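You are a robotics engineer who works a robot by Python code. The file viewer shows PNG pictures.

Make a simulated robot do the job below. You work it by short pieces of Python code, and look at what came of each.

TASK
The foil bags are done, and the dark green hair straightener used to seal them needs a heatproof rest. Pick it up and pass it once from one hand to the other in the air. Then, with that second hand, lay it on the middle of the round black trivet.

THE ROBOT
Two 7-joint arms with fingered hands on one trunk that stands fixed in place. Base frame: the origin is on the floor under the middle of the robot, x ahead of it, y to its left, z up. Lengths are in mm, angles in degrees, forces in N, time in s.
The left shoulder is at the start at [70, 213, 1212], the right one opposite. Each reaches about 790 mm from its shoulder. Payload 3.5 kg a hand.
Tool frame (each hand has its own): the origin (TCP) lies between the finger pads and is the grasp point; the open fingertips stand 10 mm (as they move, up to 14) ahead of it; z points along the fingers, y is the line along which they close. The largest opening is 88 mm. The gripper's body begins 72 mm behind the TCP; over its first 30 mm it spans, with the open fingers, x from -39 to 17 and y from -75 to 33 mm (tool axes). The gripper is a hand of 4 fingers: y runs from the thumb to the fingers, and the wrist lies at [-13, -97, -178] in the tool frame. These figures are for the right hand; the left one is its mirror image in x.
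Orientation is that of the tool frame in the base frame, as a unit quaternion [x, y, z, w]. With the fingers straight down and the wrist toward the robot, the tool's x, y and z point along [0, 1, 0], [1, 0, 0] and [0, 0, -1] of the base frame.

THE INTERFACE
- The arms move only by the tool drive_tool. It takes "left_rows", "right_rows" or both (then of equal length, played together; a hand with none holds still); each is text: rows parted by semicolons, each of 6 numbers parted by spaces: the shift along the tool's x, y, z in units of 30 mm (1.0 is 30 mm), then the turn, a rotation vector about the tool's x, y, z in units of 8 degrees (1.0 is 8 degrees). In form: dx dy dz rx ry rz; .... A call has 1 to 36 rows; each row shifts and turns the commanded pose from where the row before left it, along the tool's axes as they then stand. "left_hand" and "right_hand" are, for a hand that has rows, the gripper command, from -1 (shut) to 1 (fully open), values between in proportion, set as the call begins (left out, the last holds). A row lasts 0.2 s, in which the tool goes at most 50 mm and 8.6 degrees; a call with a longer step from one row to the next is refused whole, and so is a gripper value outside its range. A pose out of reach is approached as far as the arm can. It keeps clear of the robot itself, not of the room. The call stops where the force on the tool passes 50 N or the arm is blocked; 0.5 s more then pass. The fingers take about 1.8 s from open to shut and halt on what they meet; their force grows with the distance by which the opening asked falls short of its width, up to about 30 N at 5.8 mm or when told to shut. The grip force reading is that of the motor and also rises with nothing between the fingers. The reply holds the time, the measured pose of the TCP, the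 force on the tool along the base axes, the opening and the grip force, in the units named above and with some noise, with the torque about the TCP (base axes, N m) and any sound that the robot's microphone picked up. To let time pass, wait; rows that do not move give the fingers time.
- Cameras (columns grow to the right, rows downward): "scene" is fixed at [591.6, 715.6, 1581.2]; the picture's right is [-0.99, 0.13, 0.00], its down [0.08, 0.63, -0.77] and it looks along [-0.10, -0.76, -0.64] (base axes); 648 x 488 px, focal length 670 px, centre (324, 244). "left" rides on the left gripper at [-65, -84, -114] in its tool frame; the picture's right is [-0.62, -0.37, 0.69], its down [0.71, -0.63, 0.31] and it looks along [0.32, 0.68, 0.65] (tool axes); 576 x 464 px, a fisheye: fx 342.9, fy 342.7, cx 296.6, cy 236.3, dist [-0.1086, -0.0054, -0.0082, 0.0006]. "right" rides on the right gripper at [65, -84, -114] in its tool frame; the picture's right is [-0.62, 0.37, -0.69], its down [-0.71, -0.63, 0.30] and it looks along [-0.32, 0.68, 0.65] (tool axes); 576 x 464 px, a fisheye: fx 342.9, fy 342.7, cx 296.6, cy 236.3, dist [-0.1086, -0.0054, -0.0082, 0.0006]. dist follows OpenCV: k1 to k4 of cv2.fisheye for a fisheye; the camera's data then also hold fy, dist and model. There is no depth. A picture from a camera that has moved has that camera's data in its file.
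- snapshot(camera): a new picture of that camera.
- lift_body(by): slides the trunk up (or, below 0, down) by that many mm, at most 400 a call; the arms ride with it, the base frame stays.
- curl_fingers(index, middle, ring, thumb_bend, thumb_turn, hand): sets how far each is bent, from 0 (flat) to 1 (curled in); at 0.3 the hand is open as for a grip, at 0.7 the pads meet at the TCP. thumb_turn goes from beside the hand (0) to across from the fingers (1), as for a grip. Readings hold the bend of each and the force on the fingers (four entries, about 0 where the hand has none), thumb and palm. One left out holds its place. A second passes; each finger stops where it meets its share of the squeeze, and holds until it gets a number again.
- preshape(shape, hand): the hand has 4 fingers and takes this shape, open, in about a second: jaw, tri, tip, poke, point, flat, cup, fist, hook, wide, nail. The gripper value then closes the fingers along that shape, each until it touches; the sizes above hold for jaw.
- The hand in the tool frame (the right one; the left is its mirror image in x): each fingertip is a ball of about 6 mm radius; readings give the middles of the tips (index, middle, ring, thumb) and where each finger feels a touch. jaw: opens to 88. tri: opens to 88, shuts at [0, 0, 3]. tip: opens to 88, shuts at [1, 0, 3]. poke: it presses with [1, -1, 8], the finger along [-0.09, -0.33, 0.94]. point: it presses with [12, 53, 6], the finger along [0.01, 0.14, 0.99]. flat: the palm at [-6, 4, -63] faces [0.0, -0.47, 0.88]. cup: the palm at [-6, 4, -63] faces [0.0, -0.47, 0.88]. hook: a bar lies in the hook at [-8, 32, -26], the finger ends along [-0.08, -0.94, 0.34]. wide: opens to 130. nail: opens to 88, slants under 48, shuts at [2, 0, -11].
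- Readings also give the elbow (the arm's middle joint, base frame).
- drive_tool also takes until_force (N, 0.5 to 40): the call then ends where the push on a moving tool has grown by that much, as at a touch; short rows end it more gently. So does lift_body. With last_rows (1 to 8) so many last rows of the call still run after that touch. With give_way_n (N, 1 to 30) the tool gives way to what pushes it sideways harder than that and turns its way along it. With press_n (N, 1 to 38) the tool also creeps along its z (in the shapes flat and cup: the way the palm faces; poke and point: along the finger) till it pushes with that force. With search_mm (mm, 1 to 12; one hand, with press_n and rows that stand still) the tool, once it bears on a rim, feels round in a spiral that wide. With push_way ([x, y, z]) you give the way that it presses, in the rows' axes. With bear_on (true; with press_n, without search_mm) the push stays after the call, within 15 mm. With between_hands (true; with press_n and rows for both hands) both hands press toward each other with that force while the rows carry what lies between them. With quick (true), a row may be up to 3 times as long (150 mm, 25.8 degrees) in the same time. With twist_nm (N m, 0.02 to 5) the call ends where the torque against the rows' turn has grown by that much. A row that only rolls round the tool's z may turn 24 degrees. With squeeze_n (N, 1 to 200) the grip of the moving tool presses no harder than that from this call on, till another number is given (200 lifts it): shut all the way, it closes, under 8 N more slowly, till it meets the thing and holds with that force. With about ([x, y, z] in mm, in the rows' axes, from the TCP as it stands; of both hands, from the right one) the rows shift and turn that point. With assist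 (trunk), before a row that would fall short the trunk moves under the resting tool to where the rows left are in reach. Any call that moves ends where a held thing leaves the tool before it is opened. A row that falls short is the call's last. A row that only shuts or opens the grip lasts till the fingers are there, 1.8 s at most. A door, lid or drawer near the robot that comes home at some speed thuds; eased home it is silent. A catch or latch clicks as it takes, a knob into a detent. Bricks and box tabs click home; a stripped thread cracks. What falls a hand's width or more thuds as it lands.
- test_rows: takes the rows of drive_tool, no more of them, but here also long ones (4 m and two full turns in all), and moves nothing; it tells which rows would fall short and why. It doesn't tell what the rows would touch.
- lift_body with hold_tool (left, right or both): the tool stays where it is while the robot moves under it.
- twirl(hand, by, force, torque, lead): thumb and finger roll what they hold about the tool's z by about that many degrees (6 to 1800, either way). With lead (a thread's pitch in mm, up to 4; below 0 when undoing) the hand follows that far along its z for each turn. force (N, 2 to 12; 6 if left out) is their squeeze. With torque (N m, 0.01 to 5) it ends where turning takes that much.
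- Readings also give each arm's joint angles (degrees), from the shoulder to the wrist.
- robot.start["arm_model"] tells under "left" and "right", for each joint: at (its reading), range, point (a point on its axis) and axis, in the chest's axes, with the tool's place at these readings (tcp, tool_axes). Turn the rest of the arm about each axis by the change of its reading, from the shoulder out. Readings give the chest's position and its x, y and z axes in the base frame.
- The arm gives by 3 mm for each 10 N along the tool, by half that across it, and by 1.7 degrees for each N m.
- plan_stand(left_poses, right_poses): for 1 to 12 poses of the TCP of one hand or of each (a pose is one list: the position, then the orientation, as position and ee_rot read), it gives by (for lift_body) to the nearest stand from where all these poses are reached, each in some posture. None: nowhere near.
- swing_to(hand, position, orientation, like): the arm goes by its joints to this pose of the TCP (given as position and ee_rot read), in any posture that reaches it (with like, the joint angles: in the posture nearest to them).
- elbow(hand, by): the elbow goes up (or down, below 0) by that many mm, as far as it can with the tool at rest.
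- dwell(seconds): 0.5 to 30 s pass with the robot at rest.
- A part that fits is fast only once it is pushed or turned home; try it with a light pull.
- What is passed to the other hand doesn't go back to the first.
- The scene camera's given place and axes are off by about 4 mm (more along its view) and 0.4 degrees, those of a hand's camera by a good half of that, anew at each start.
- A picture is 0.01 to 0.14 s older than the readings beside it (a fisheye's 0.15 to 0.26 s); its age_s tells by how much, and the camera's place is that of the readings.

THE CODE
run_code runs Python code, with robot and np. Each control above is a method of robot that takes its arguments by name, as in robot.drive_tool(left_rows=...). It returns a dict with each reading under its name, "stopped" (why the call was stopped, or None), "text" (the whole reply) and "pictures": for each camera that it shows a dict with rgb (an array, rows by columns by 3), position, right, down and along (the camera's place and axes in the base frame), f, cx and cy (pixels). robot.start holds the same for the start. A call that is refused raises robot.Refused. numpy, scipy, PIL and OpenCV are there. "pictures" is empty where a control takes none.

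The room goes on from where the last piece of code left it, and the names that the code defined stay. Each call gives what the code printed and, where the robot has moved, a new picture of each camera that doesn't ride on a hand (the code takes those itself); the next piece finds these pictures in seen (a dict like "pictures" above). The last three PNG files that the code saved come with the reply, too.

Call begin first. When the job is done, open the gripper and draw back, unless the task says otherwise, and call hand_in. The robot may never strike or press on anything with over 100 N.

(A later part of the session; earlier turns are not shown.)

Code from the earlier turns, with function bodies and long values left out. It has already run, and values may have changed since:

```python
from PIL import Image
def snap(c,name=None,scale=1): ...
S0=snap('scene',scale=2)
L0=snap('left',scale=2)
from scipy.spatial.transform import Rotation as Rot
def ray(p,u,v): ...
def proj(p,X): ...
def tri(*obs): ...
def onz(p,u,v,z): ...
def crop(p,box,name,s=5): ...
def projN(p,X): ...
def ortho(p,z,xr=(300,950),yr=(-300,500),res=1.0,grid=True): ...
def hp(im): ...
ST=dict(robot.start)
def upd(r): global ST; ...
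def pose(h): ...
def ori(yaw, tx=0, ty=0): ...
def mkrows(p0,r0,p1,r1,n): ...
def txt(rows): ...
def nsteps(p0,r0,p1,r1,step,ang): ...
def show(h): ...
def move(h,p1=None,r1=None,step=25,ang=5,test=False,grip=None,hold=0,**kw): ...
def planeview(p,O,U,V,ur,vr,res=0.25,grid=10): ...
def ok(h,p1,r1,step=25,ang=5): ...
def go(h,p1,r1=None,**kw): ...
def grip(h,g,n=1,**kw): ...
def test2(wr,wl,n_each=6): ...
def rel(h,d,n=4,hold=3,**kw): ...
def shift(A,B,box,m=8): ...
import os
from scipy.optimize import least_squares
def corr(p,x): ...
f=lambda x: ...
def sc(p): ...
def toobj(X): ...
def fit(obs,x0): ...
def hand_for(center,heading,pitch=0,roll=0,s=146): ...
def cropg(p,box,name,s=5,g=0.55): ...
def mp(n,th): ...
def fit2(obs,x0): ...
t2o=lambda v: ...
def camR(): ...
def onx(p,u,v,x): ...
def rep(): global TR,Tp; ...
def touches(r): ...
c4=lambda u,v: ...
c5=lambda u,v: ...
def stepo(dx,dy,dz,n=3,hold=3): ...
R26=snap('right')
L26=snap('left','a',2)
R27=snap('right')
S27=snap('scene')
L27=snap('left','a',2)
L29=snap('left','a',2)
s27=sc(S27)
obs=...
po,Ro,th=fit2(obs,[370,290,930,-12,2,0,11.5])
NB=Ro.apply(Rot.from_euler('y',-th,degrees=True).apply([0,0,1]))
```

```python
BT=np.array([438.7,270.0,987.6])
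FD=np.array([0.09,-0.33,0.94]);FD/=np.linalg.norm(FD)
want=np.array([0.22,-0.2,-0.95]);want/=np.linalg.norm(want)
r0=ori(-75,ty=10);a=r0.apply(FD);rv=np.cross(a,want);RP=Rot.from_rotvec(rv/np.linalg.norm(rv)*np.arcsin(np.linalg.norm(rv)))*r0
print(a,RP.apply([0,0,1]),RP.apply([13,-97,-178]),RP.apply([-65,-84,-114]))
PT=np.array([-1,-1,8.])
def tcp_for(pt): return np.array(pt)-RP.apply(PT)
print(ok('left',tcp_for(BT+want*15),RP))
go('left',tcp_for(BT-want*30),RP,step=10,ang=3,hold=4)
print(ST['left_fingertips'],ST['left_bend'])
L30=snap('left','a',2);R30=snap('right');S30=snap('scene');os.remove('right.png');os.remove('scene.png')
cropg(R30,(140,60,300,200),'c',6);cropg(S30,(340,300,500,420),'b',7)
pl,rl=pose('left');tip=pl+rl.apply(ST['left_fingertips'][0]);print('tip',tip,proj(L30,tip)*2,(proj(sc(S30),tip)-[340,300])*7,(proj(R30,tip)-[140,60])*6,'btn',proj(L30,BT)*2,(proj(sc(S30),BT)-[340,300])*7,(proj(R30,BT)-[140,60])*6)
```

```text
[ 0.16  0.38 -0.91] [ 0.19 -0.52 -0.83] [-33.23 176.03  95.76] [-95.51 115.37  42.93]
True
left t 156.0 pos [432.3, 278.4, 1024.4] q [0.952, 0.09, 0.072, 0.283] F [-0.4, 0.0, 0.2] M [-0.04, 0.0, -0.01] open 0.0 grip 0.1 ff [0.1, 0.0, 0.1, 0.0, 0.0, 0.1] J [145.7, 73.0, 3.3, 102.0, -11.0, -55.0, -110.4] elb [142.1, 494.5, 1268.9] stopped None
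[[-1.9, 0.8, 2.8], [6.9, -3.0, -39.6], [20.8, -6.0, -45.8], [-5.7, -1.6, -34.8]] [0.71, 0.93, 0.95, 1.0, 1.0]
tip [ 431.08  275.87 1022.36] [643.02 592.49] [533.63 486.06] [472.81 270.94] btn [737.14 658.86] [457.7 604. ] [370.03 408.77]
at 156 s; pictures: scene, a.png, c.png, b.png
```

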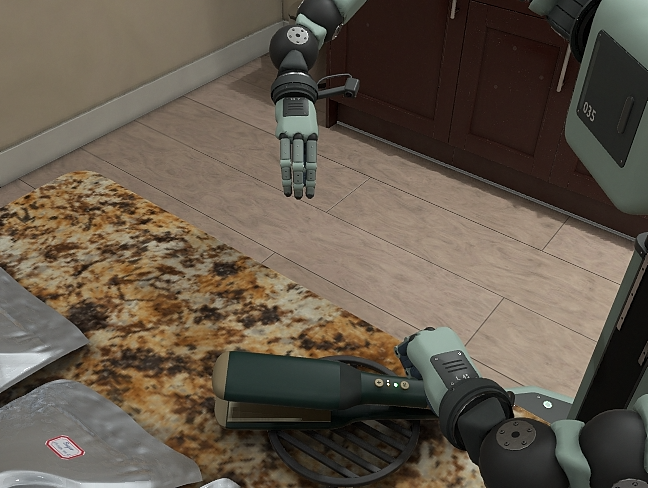

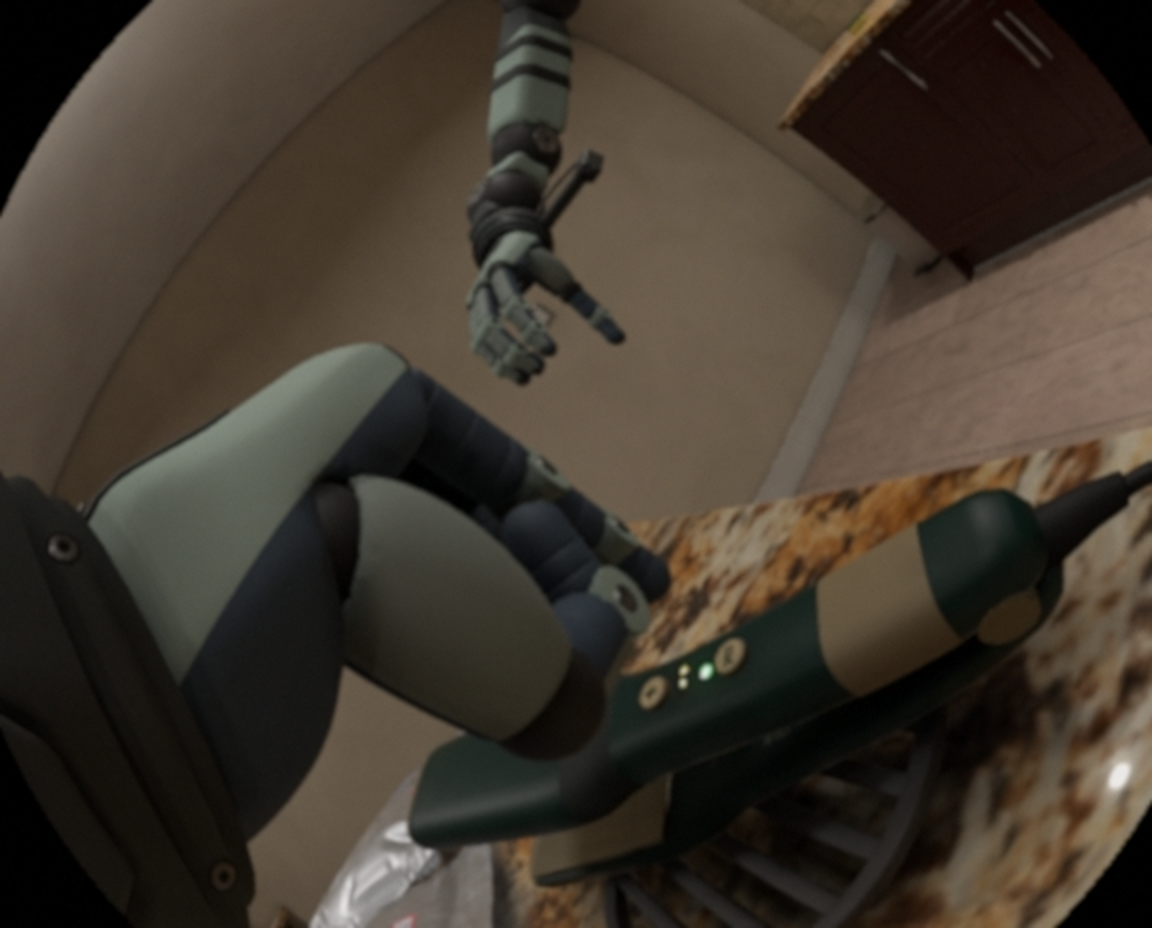

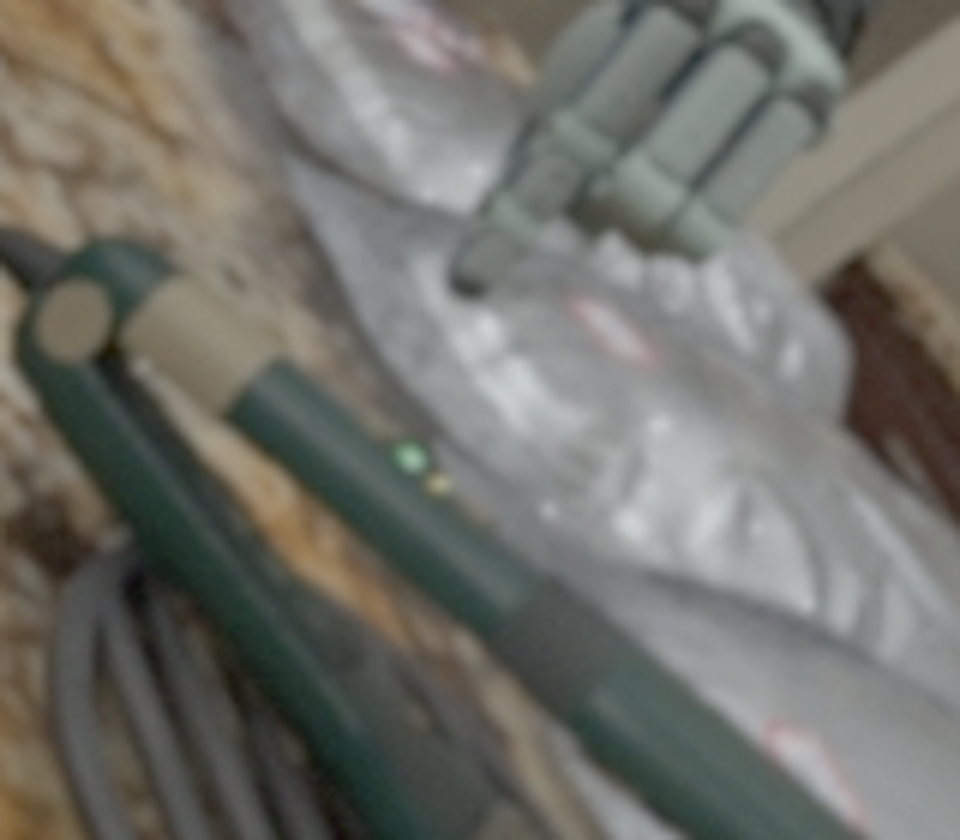

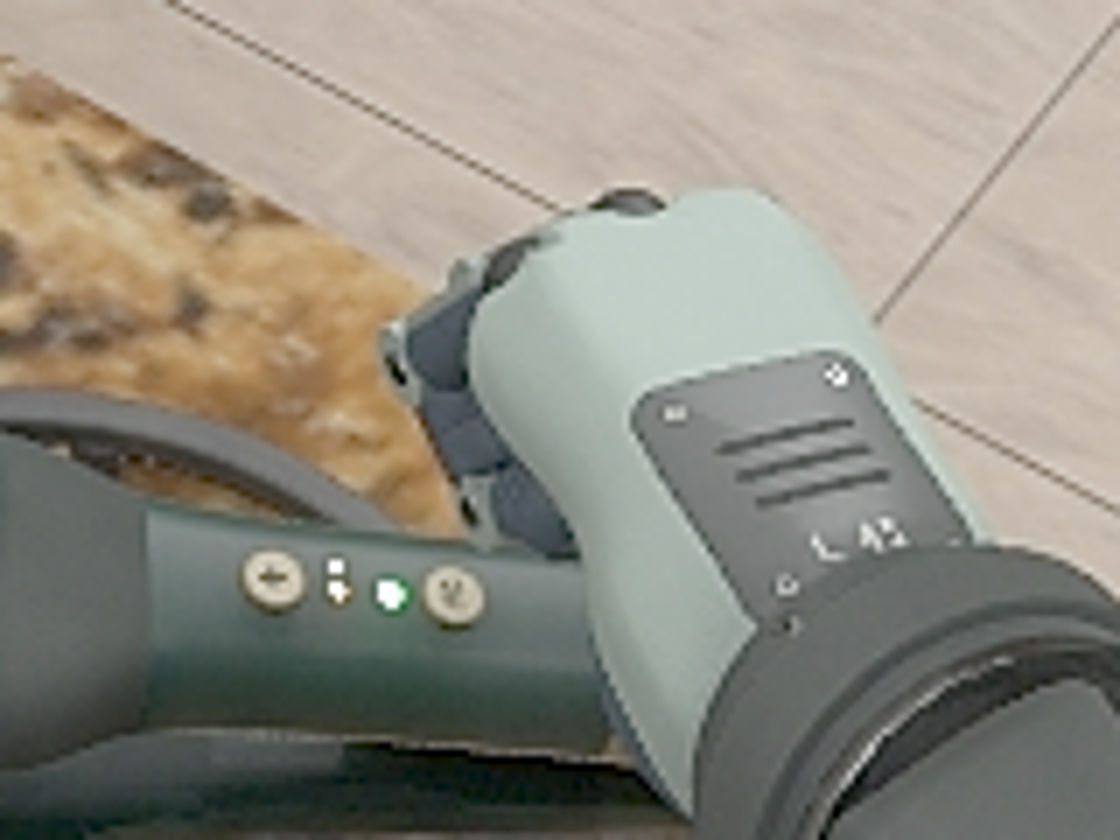

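```python
pl0=np.array(robot.start['left_position']);rl0=Rot.from_quat(robot.start['left_ee_rot'])
def corr2(p,x):
    q=dict(p);B=np.array([p['right'],p['down'],p['along']]).T
    R=Rot.from_rotvec(B@np.radians(x[:3]))
    for k in ('right','down','along'): q[k]=R.apply(p[k])
    q['position']=p['position']+B@x[3:];return q
tl=robot.start['left_fingertips']
ob=[(L0,pl0+rl0.apply(tl[0]),(577,437)),(L0,pl0+rl0.apply(tl[1]),(546,476)),(L0,pl0+rl0.apply(tl[2]),(507,505)),(L30,tip,(645,578))]
bo=[(L26,(645,568)),(L27,(847,648)),(L29,(852,599)),(L30,(730,656))]
def f(x):
    o=[(proj(corr2(p,x[:6]),X)-np.array(uv)/2)/1.5 for p,X,uv in ob]
    o+=[(proj(corr2(p,x[:6]),x[6:])-np.array(uv)/2)/2.5 for p,uv in bo]
    o+=[(proj(R30,x[6:])-np.array([140+377/6,60+413/6]))/2.5,(proj(sc(S30),x[6:])-np.array([340+455/7,300+597/7]))/2.5]
    return np.concatenate(o+[x[:3]/0.25,x[3:6]/2.5])
s=least_squares(f,np.r_[np.zeros(6),BT]);print(s.x,s.fun);XL=s.x[:6];BT2=s.x[6:]
```

```text
[ -0.08   0.03  -0.01  -0.58   2.91   0.11 440.27 272.45 989.19] [-0.74 -0.13 -0.15 -0.12  0.97  0.05  0.12  0.42 -0.36  0.32 -0.04 -0.41  0.14  0.59  0.14 -0.29  0.4  -0.43 -0.16  0.81 -0.33  0.11 -0.05 -0.23
  1.16  0.04]
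at 156 s; pictures: none, as the robot has not moved
```

```python
TC=np.array([-1.6,0.8,2.8]);PD=np.array([0.25,-0.2,-0.947])
tgt=BT2+NB*6-PD*6-RP.apply(TC)
go('left',tgt,RP,step=5,hold=3)
pl,rl=pose('left');print('err',pl-tgt)
if np.linalg.norm(pl-tgt)>1.2: go('left',tgt,RP,step=5,hold=3)
pl,rl=pose('left');print('err',pl-tgt,ST['left_fingertips'][0])
L31=snap('left');R31=snap('right');os.remove('right.png');os.remove('left.png')
cropg(R31,(170,90,250,160),'c',11);cropg(L31,(260,230,400,350),'a',7)
```

```text
left t 157.7 pos [437.5, 278.4, 1003.2] q [0.952, 0.09, 0.072, 0.283] F [-0.1, -0.1, 0.4] M [0.0, 0.01, -0.01] open 0.0 grip 0.2 ff [0.0, 0.1, 0.0, 0.0, 0.0, 0.0] J [134.8, 71.6, 9.5, 99.1, -15.3, -54.5, -110.4] elb [156.8, 491.9, 1261.3] stopped None
err [-1.29  1.34  0.44]
left t 158.6 pos [440.1, 276.6, 1001.9] q [0.953, 0.089, 0.072, 0.28] F [0.4, 0.9, 1.3] M [-0.01, 0.02, 0.05] open 0.0 grip 0.1 ff [0.0, 0.0, 0.0, 0.0, 0.0, 0.0] J [134.5, 71.1, 9.7, 99.1, -15.3, -54.0, -110.4] elb [158.7, 491.5, 1258.3] stopped None
err [ 1.31 -0.46 -0.86] [-1.9, 0.8, 2.8]
at 159 s; pictures: scene, c.png, a.png
```

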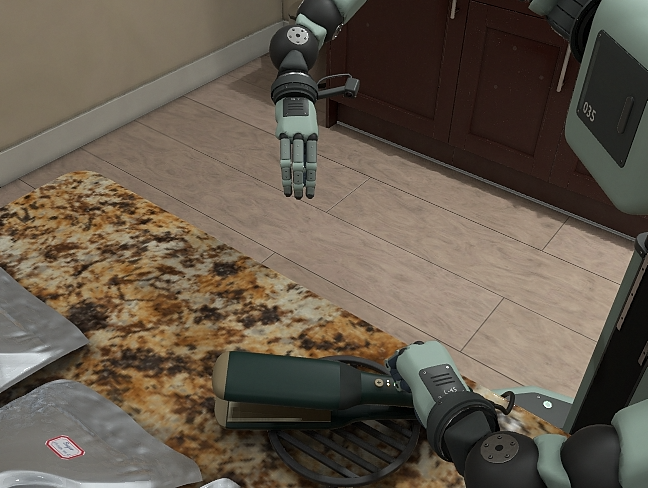

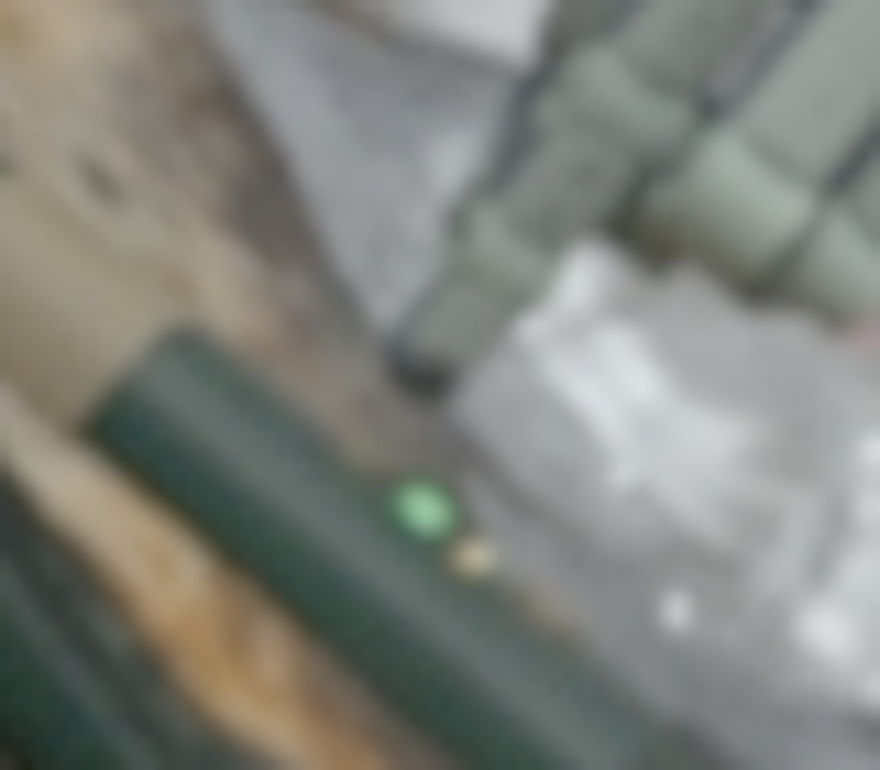

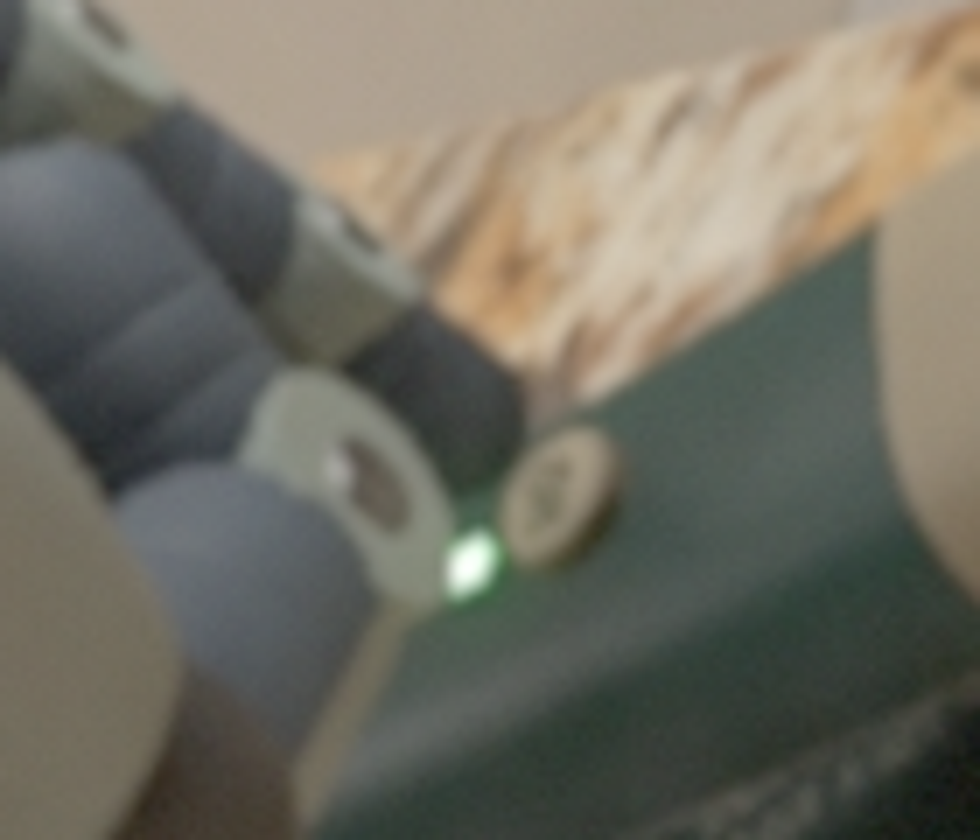

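```python
def push(d,L,n,hold=0,**kw):
    d=np.array(d,float);d/=np.linalg.norm(d);p,rq=pose('left')
    r=upd(robot.drive_tool(left_rows=txt(mkrows(p,rq,p+d*L,rq,n)+[[0]*6]*hold),**kw));show('left')
    print('  touch',r.get('left_touch'),'tip',ST['left_fingertips'][0],[l for l in r['text'].split('\n') if not l.startswith(('left_','right_','chest','trunk','time'))]);return r
r=push([0.08,-0.16,-0.98],11,14,until_force=2.5)
L32=snap('left');R32=snap('right');os.remove('right.png');os.remove('left.png')
cropg(R32,(130,80,330,300),'c',4);cropg(L32,(260,230,400,350),'a',7)
```

```text
left t 161.7 pos [441.0, 275.0, 992.9] q [0.954, 0.088, 0.071, 0.279] F [-1.2, 1.4, 1.5] M [0.01, 0.04, -0.01] open 0.0 grip 0.0 ff [1.5, 0.0, 0.1, 0.1, 0.0, 0.1] J [130.8, 70.6, 11.5, 98.4, -17.0, -53.5, -110.5] elb [167.1, 487.6, 1256.9] stopped None
  touch [[-3.4, 1.4, 8.7], None, None, None] tip [-1.9, 0.8, 2.8] ["left joints allow a turn about the tool's z of: [110.0, -320.0]"]
at 162 s; pictures: scene, c.png, a.png
```

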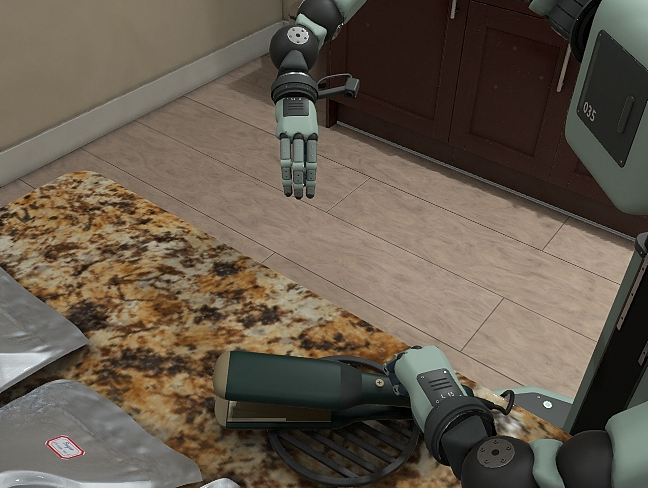

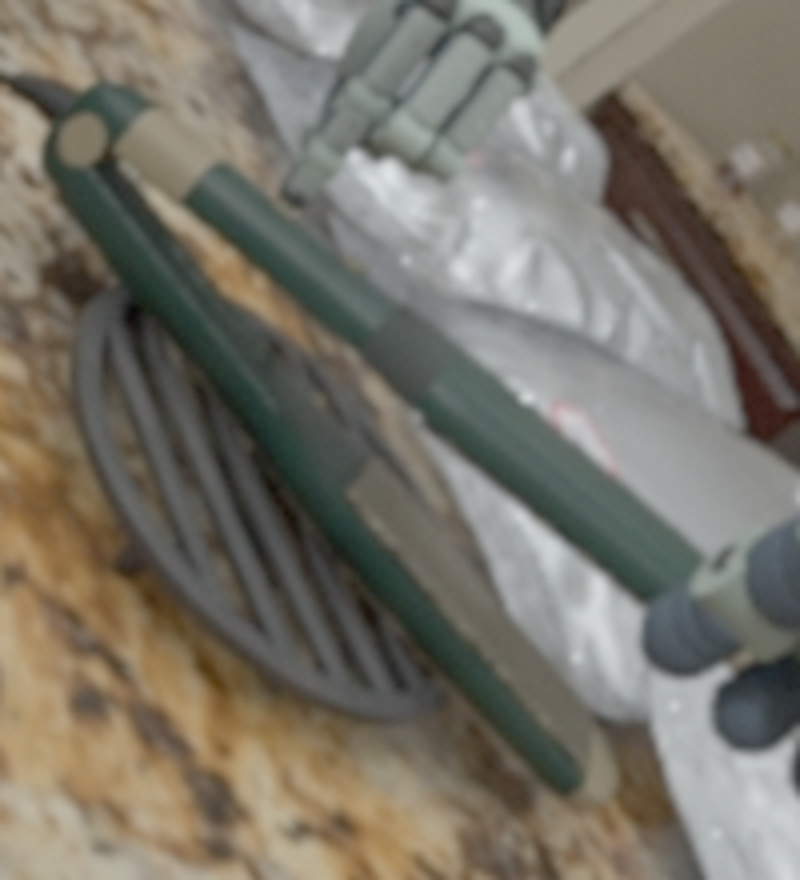

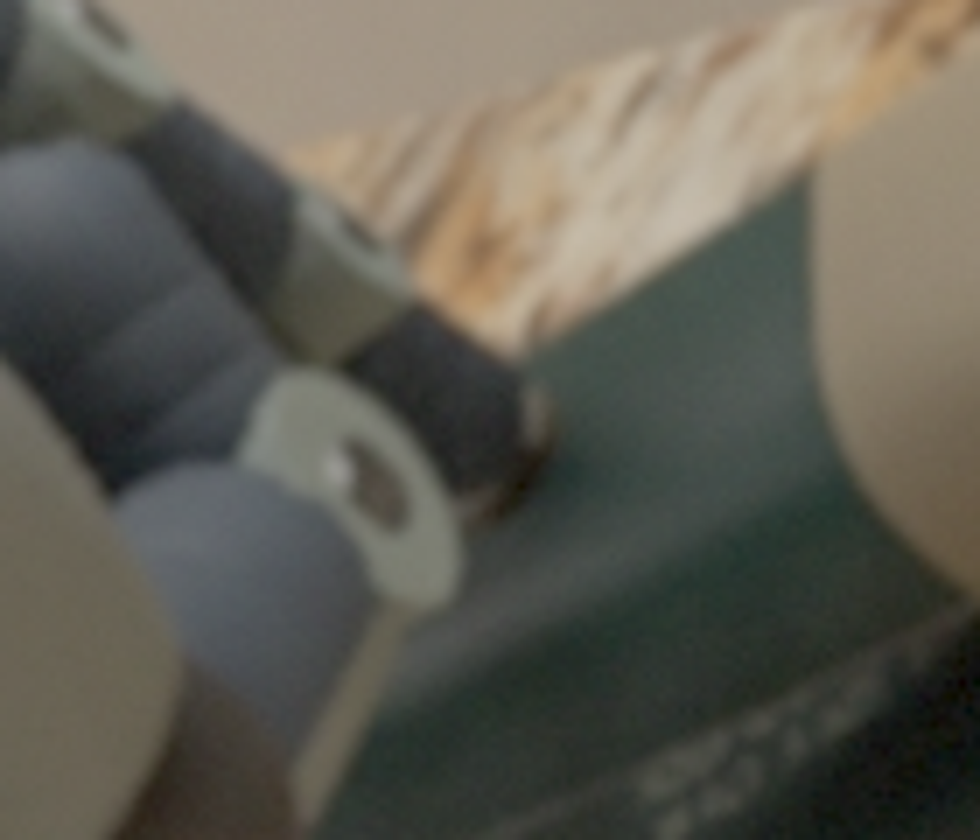

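```python
r=push([-0.1,0.16,0.98],15,4)
r=push([-0.1,0.16,0.98],35,4)
go('left',[400,280,1090],ori(-45,ty=10,tx=-10),step=15,ang=4,hold=3)
L33=snap('left','a',2);R33=snap('right');S33=snap('scene');os.remove('right.png');os.remove('scene.png')
cropg(R33,(130,90,330,300),'c',5);cropg(S33,(200,300,530,488),'b',4)
```

```text
left t 162.9 pos [438.9, 278.3, 1007.2] q [0.953, 0.089, 0.072, 0.28] F [0.5, 0.4, 0.2] M [0.01, 0.0, -0.01] open 0.0 grip 0.1 ff [0.0, 0.1, 0.1, 0.0, 0.0, 0.1] J [136.7, 71.3, 8.3, 99.6, -14.7, -54.2, -110.2] elb [158.3, 490.7, 1261.6] stopped None
  touch None tip [-1.6, -0.2, 2.1] ["left joints allow a turn about the tool's z of: [110.0, -320.0]"]
left t 164.2 pos [435.6, 284.3, 1039.0] q [0.953, 0.089, 0.072, 0.28] F [-0.2, 0.1, -0.2] M [0.01, -0.01, -0.01] open 0.0 grip 0.0 ff [0.1, 0.0, 0.1, 0.0, 0.0, 0.0] J [149.4, 73.0, 3.1, 101.5, -8.3, -56.3, -109.4] elb [137.3, 494.8, 1272.0] stopped None
  touch None tip [-1.6, -0.2, 2.1] ["left joints allow a turn about the tool's z of: [110.0, -320.0]"]
left t 167.1 pos [398.8, 279.6, 1092.0] q [0.92, 0.37, 0.115, 0.047] F [0.7, -0.9, 0.2] M [-0.01, -0.03, 0.0] open 0.0 grip 0.0 ff [0.1, 0.0, 0.0, 0.0, 0.0, 0.0] J [170.1, 16.7, -39.5, 136.3, -41.2, -10.0, -79.0] elb [140.2, 314.7, 1481.7] stopped None
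at 167 s; pictures: scene, a.png, c.png, b.png
```

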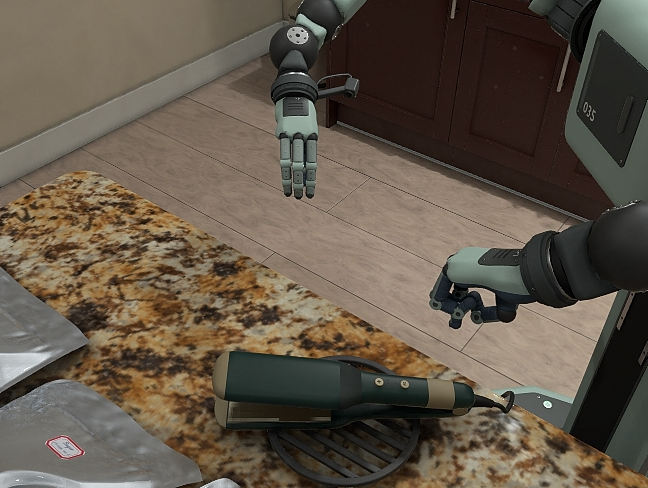

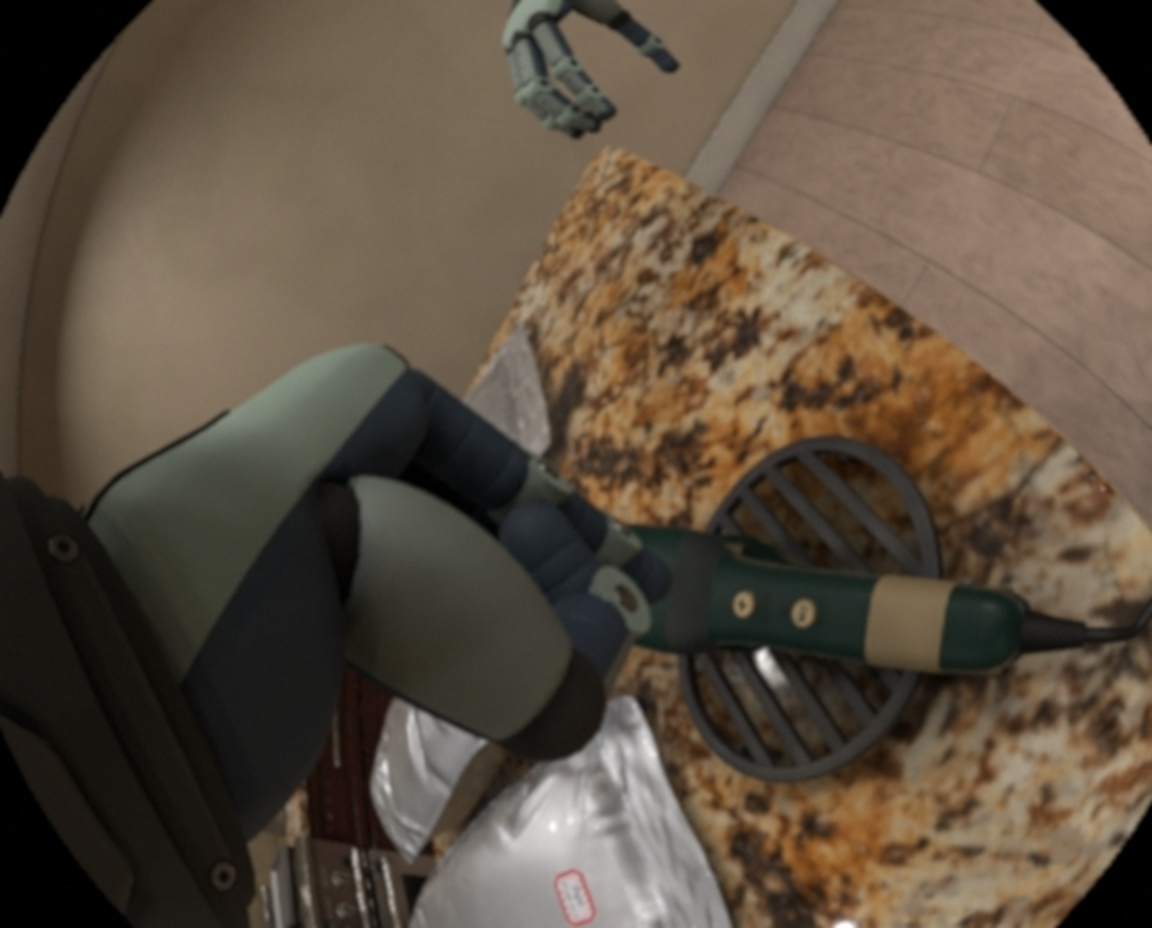

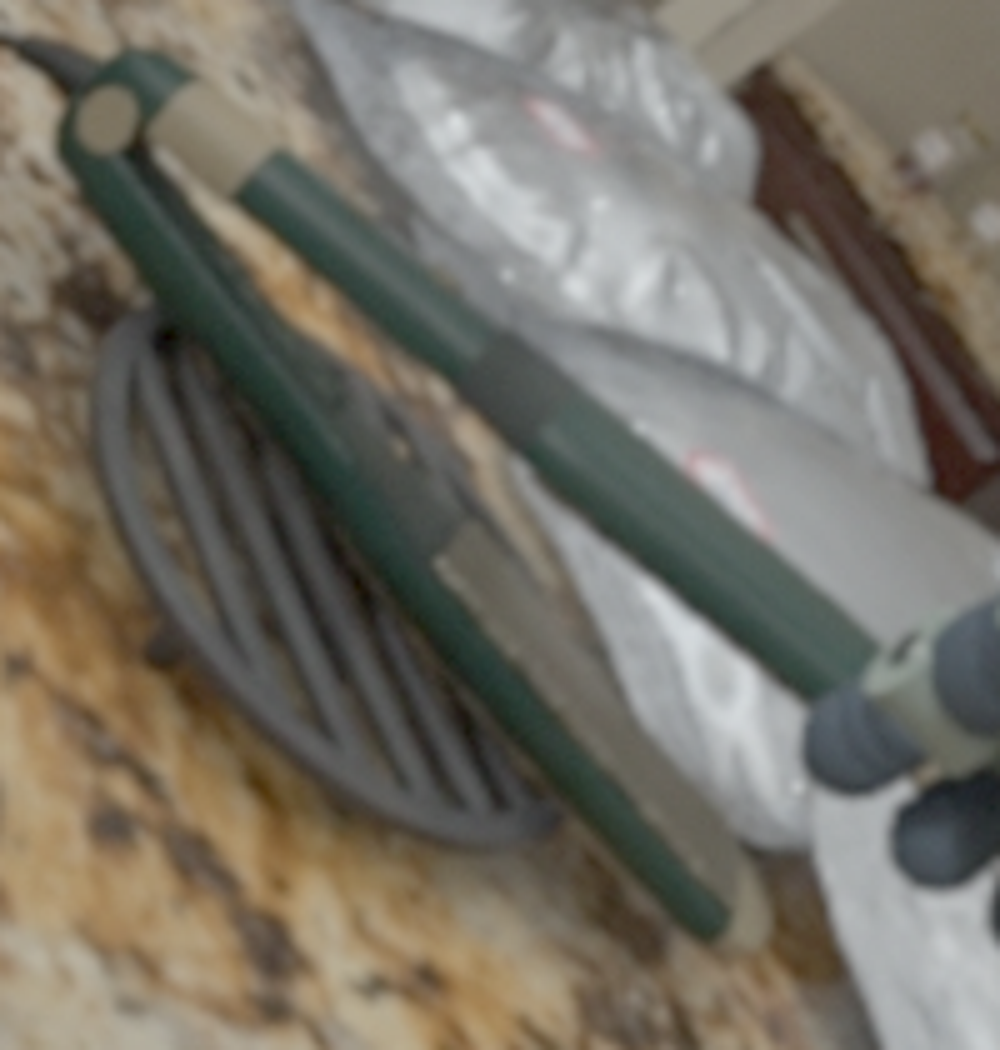

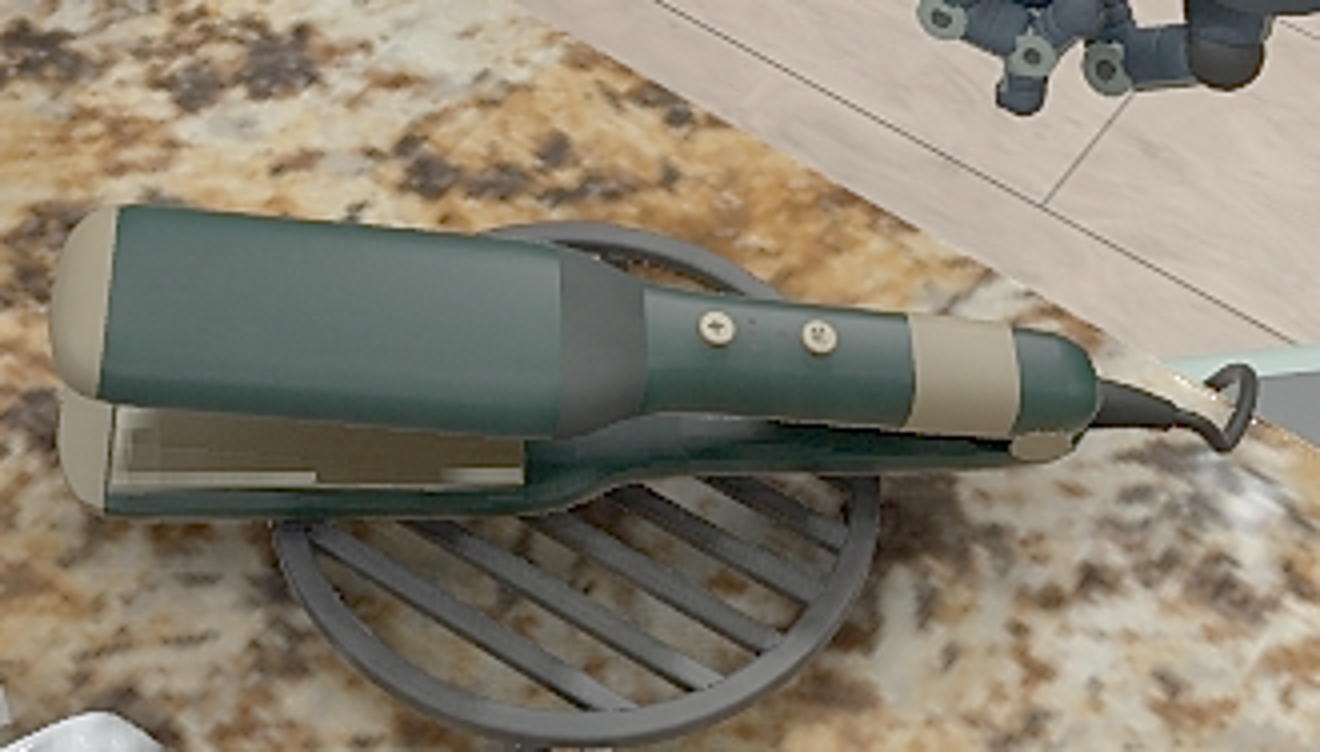

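```python
go('left',[450,310,1150],ori(-10),step=20,ang=4,hold=1)
upd(robot.preshape(shape='jaw',hand='left'));grip('left',1,n=3)
go('right',[500,-170,1170],ori(30),step=25,ang=5,grip=1,hold=2)
Sa=snap('scene');upd(robot.dwell(seconds=5));Sb=snap('scene','b',2);Lb=snap('left','a',2);os.remove('scene.png')
print('straightener drift',shift(S33,Sb,(210,345,480,432)),shift(Sa,Sb,(210,345,480,432)))
print('trivet',shift(S0,Sb,(285,440,405,478)),'bag1',shift(S0,Sb,(10,300,95,380)),'bag2',shift(S0,Sb,(20,375,200,478)))
sb=sc(Sb)
obs=[(R33,'hR',c5(106,119)),(R33,'rR',c5(436,562)),(R33,'fR',c5(729,915)),
     (sb,'b1',c4(717,327)),(sb,'b2',c4(819,337)),(sb,'hL',c4(1040,445)),(sb,'rL',c4(524,484)),(sb,'fL',c4(109,486)),(sb,'utip',c4(50,300)),
     (corr2(L33,XL),'b1',(743/2,604/2)),(corr2(L33,XL),'b2',(803/2,613/2))]
po,Ro,th=fit2(obs,[360,275,935,-8,2,-8,11.5]);print('middle',po+Ro.apply([146,0,30]),'tip underside',po+Ro.apply([285,0,0]))
Image.fromarray(np.hstack([ortho(corr2(Lb,XL),930,(340,700),(110,400),res=0.6),ortho(sb,930,(340,700),(110,400),res=0.6)])).save('c.png')
```

```text
left t 170.0 pos [450.8, 309.4, 1149.3] q [0.767, 0.641, 0.001, 0.002] F [-0.8, -1.1, 0.5] M [0.01, -0.04, -0.01] open 0.0 grip 0.0 ff [0.1, 0.0, 0.0, 0.0, 0.0, 0.0] J [162.9, -7.8, -43.3, 122.0, -45.1, -13.7, -21.3] elb [179.4, 191.2, 1485.9] stopped None
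left t 171.8 pos [451.0, 309.6, 1149.6] q [0.767, 0.641, 0.001, 0.002] F [0.0, -0.7, 0.0] M [0.0, 0.02, -0.01] open 80.3 grip 0.1 ff [0.1, 0.1, 0.1, 0.1, 0.0, 0.0] J [162.9, -7.8, -43.3, 121.9, -45.1, -13.7, -21.3] elb [179.4, 191.2, 1485.9] stopped None
   tips [[-5.0, 48.2, 1.9], [10.4, 48.9, 3.8], [23.0, 50.6, 0.4], [-0.1, -51.3, 1.3]] bend [0.31, 0.31, 0.3, 0.35, 0.97]
right t 175.9 pos [500.5, -168.4, 1168.6] q [0.498, 0.867, 0.0, 0.0] F [-0.3, -0.7, -0.6] M [-0.01, 0.03, 0.02] open 81.7 grip 0.0 ff [0.0, 0.0, 0.0, 0.0, 0.0, 0.0] J [161.5, 30.1, 25.3, 111.9, 22.3, -21.7, -39.1] elb [175.2, -350.5, 1450.2] stopped None
straightener drift (0.0, 0.0, 0.99) (0.0, 0.0, 1.0)
trivet (0.0, 0.0, 0.74) bag1 (0.0, 0.0, 0.98) bag2 (0.0, 0.0, 0.92)
pose [358.08 266.98 937.89  -7.58   1.9  -13.36  12.85] 
res mm [-1.34 -4.52 -1.1  -1.61  0.37 -0.11 -1.03  1.23 -0.94  0.66  0.07  0.44 -0.94 -0.58 -0.95  0.65  3.05  0.1  -0.56 -0.81 -0.4  -1.36  1.93]
middle [504.6  254.48 962.21] tip underside [640.43 229.4  928.42]
at 183 s; pictures: scene, b.png, a.png, c.png
```

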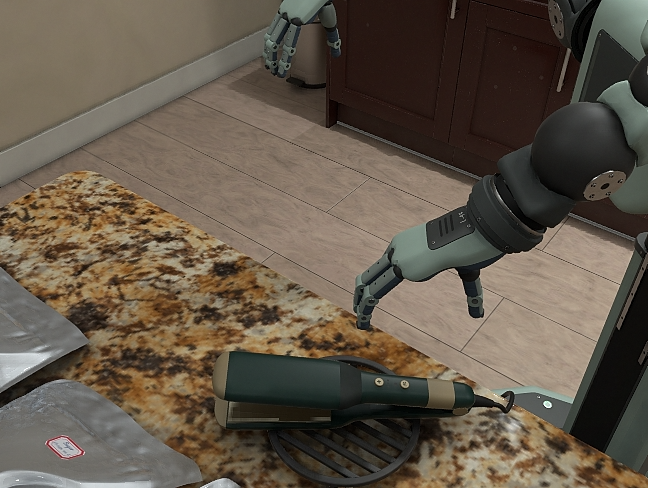

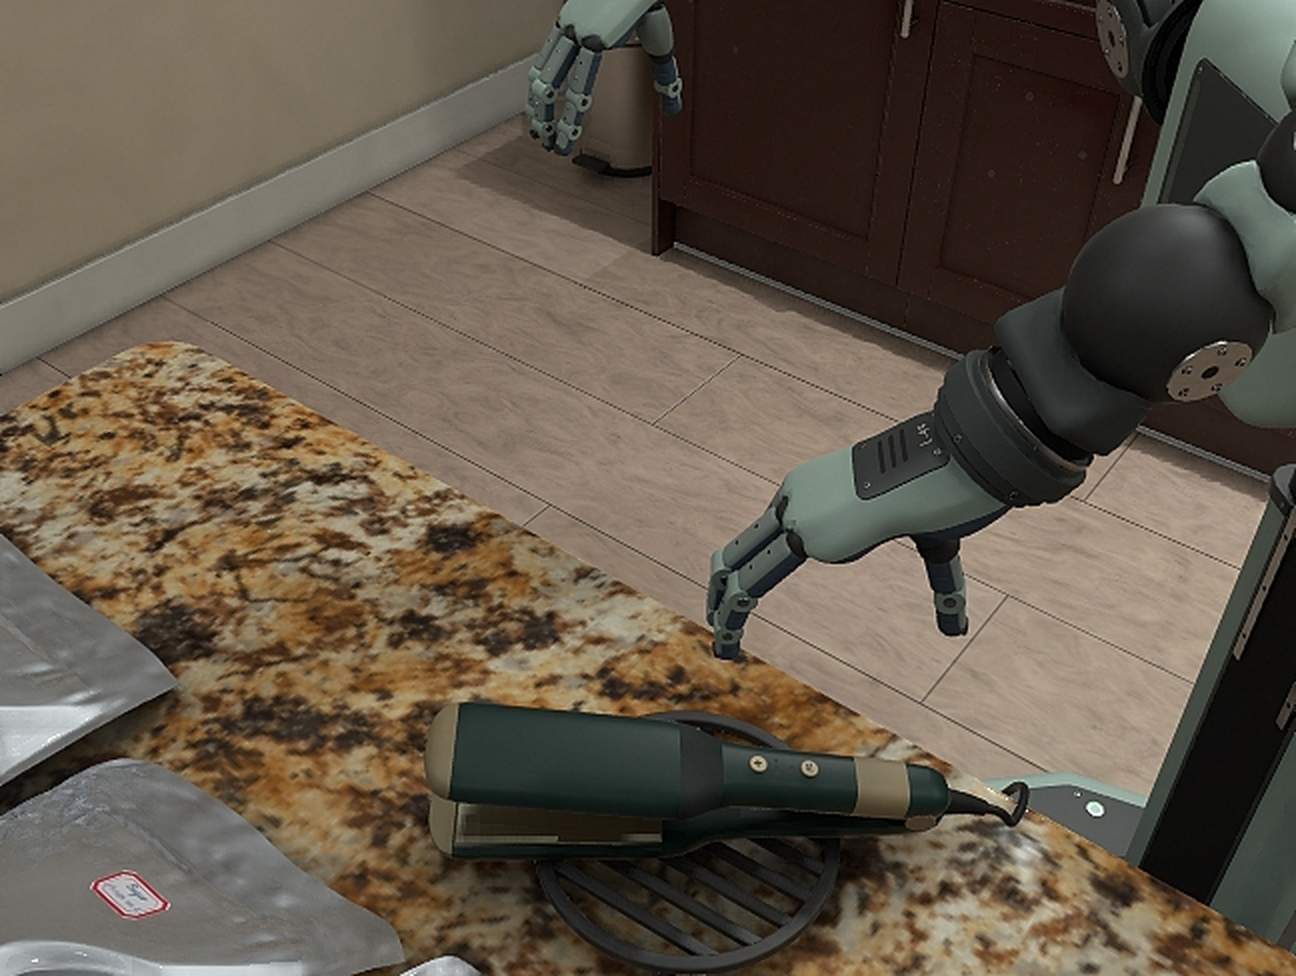

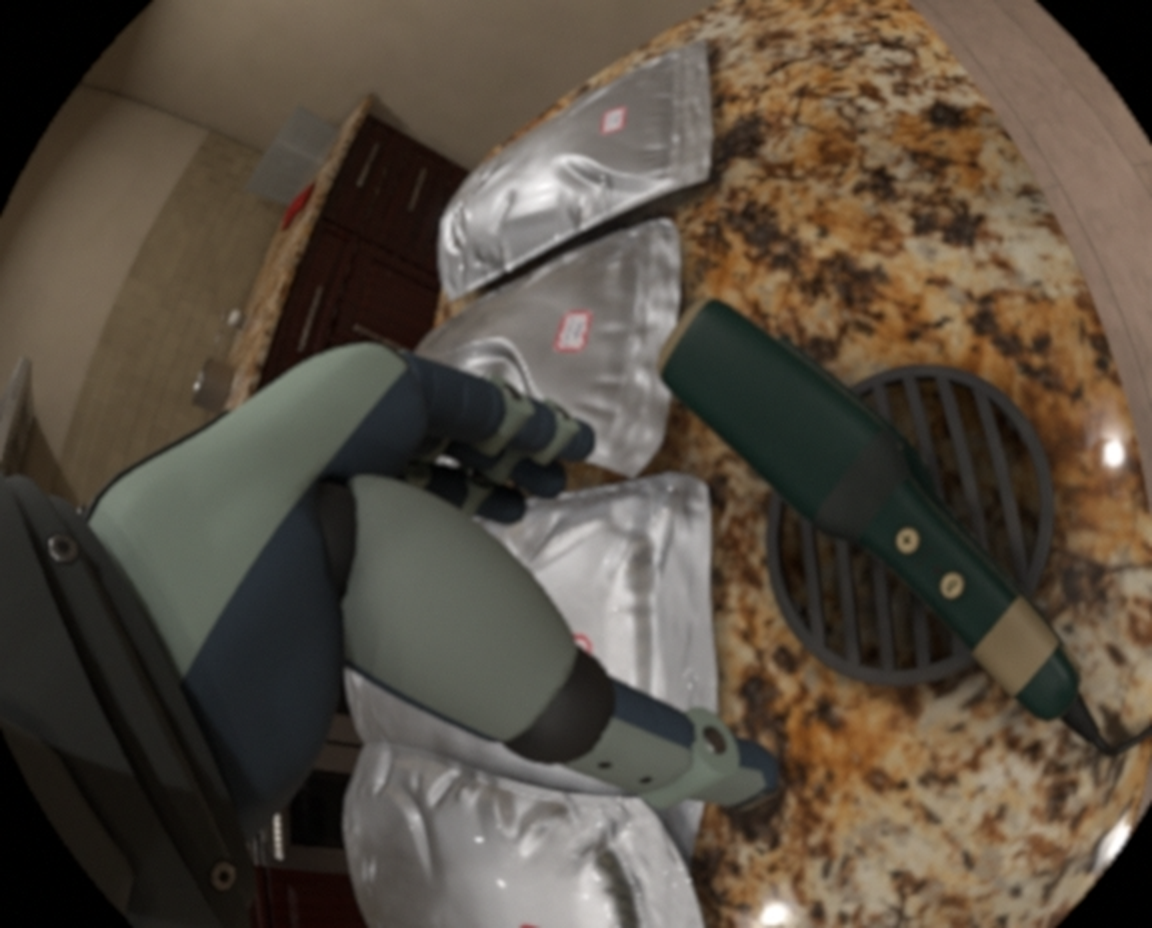

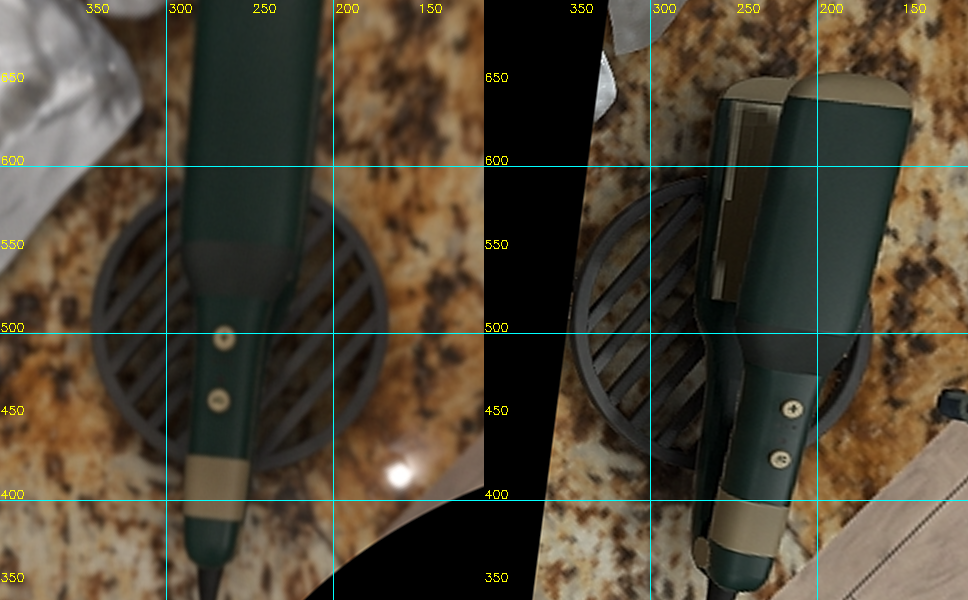

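Request:
hand_in()

```text
Handed in.
```

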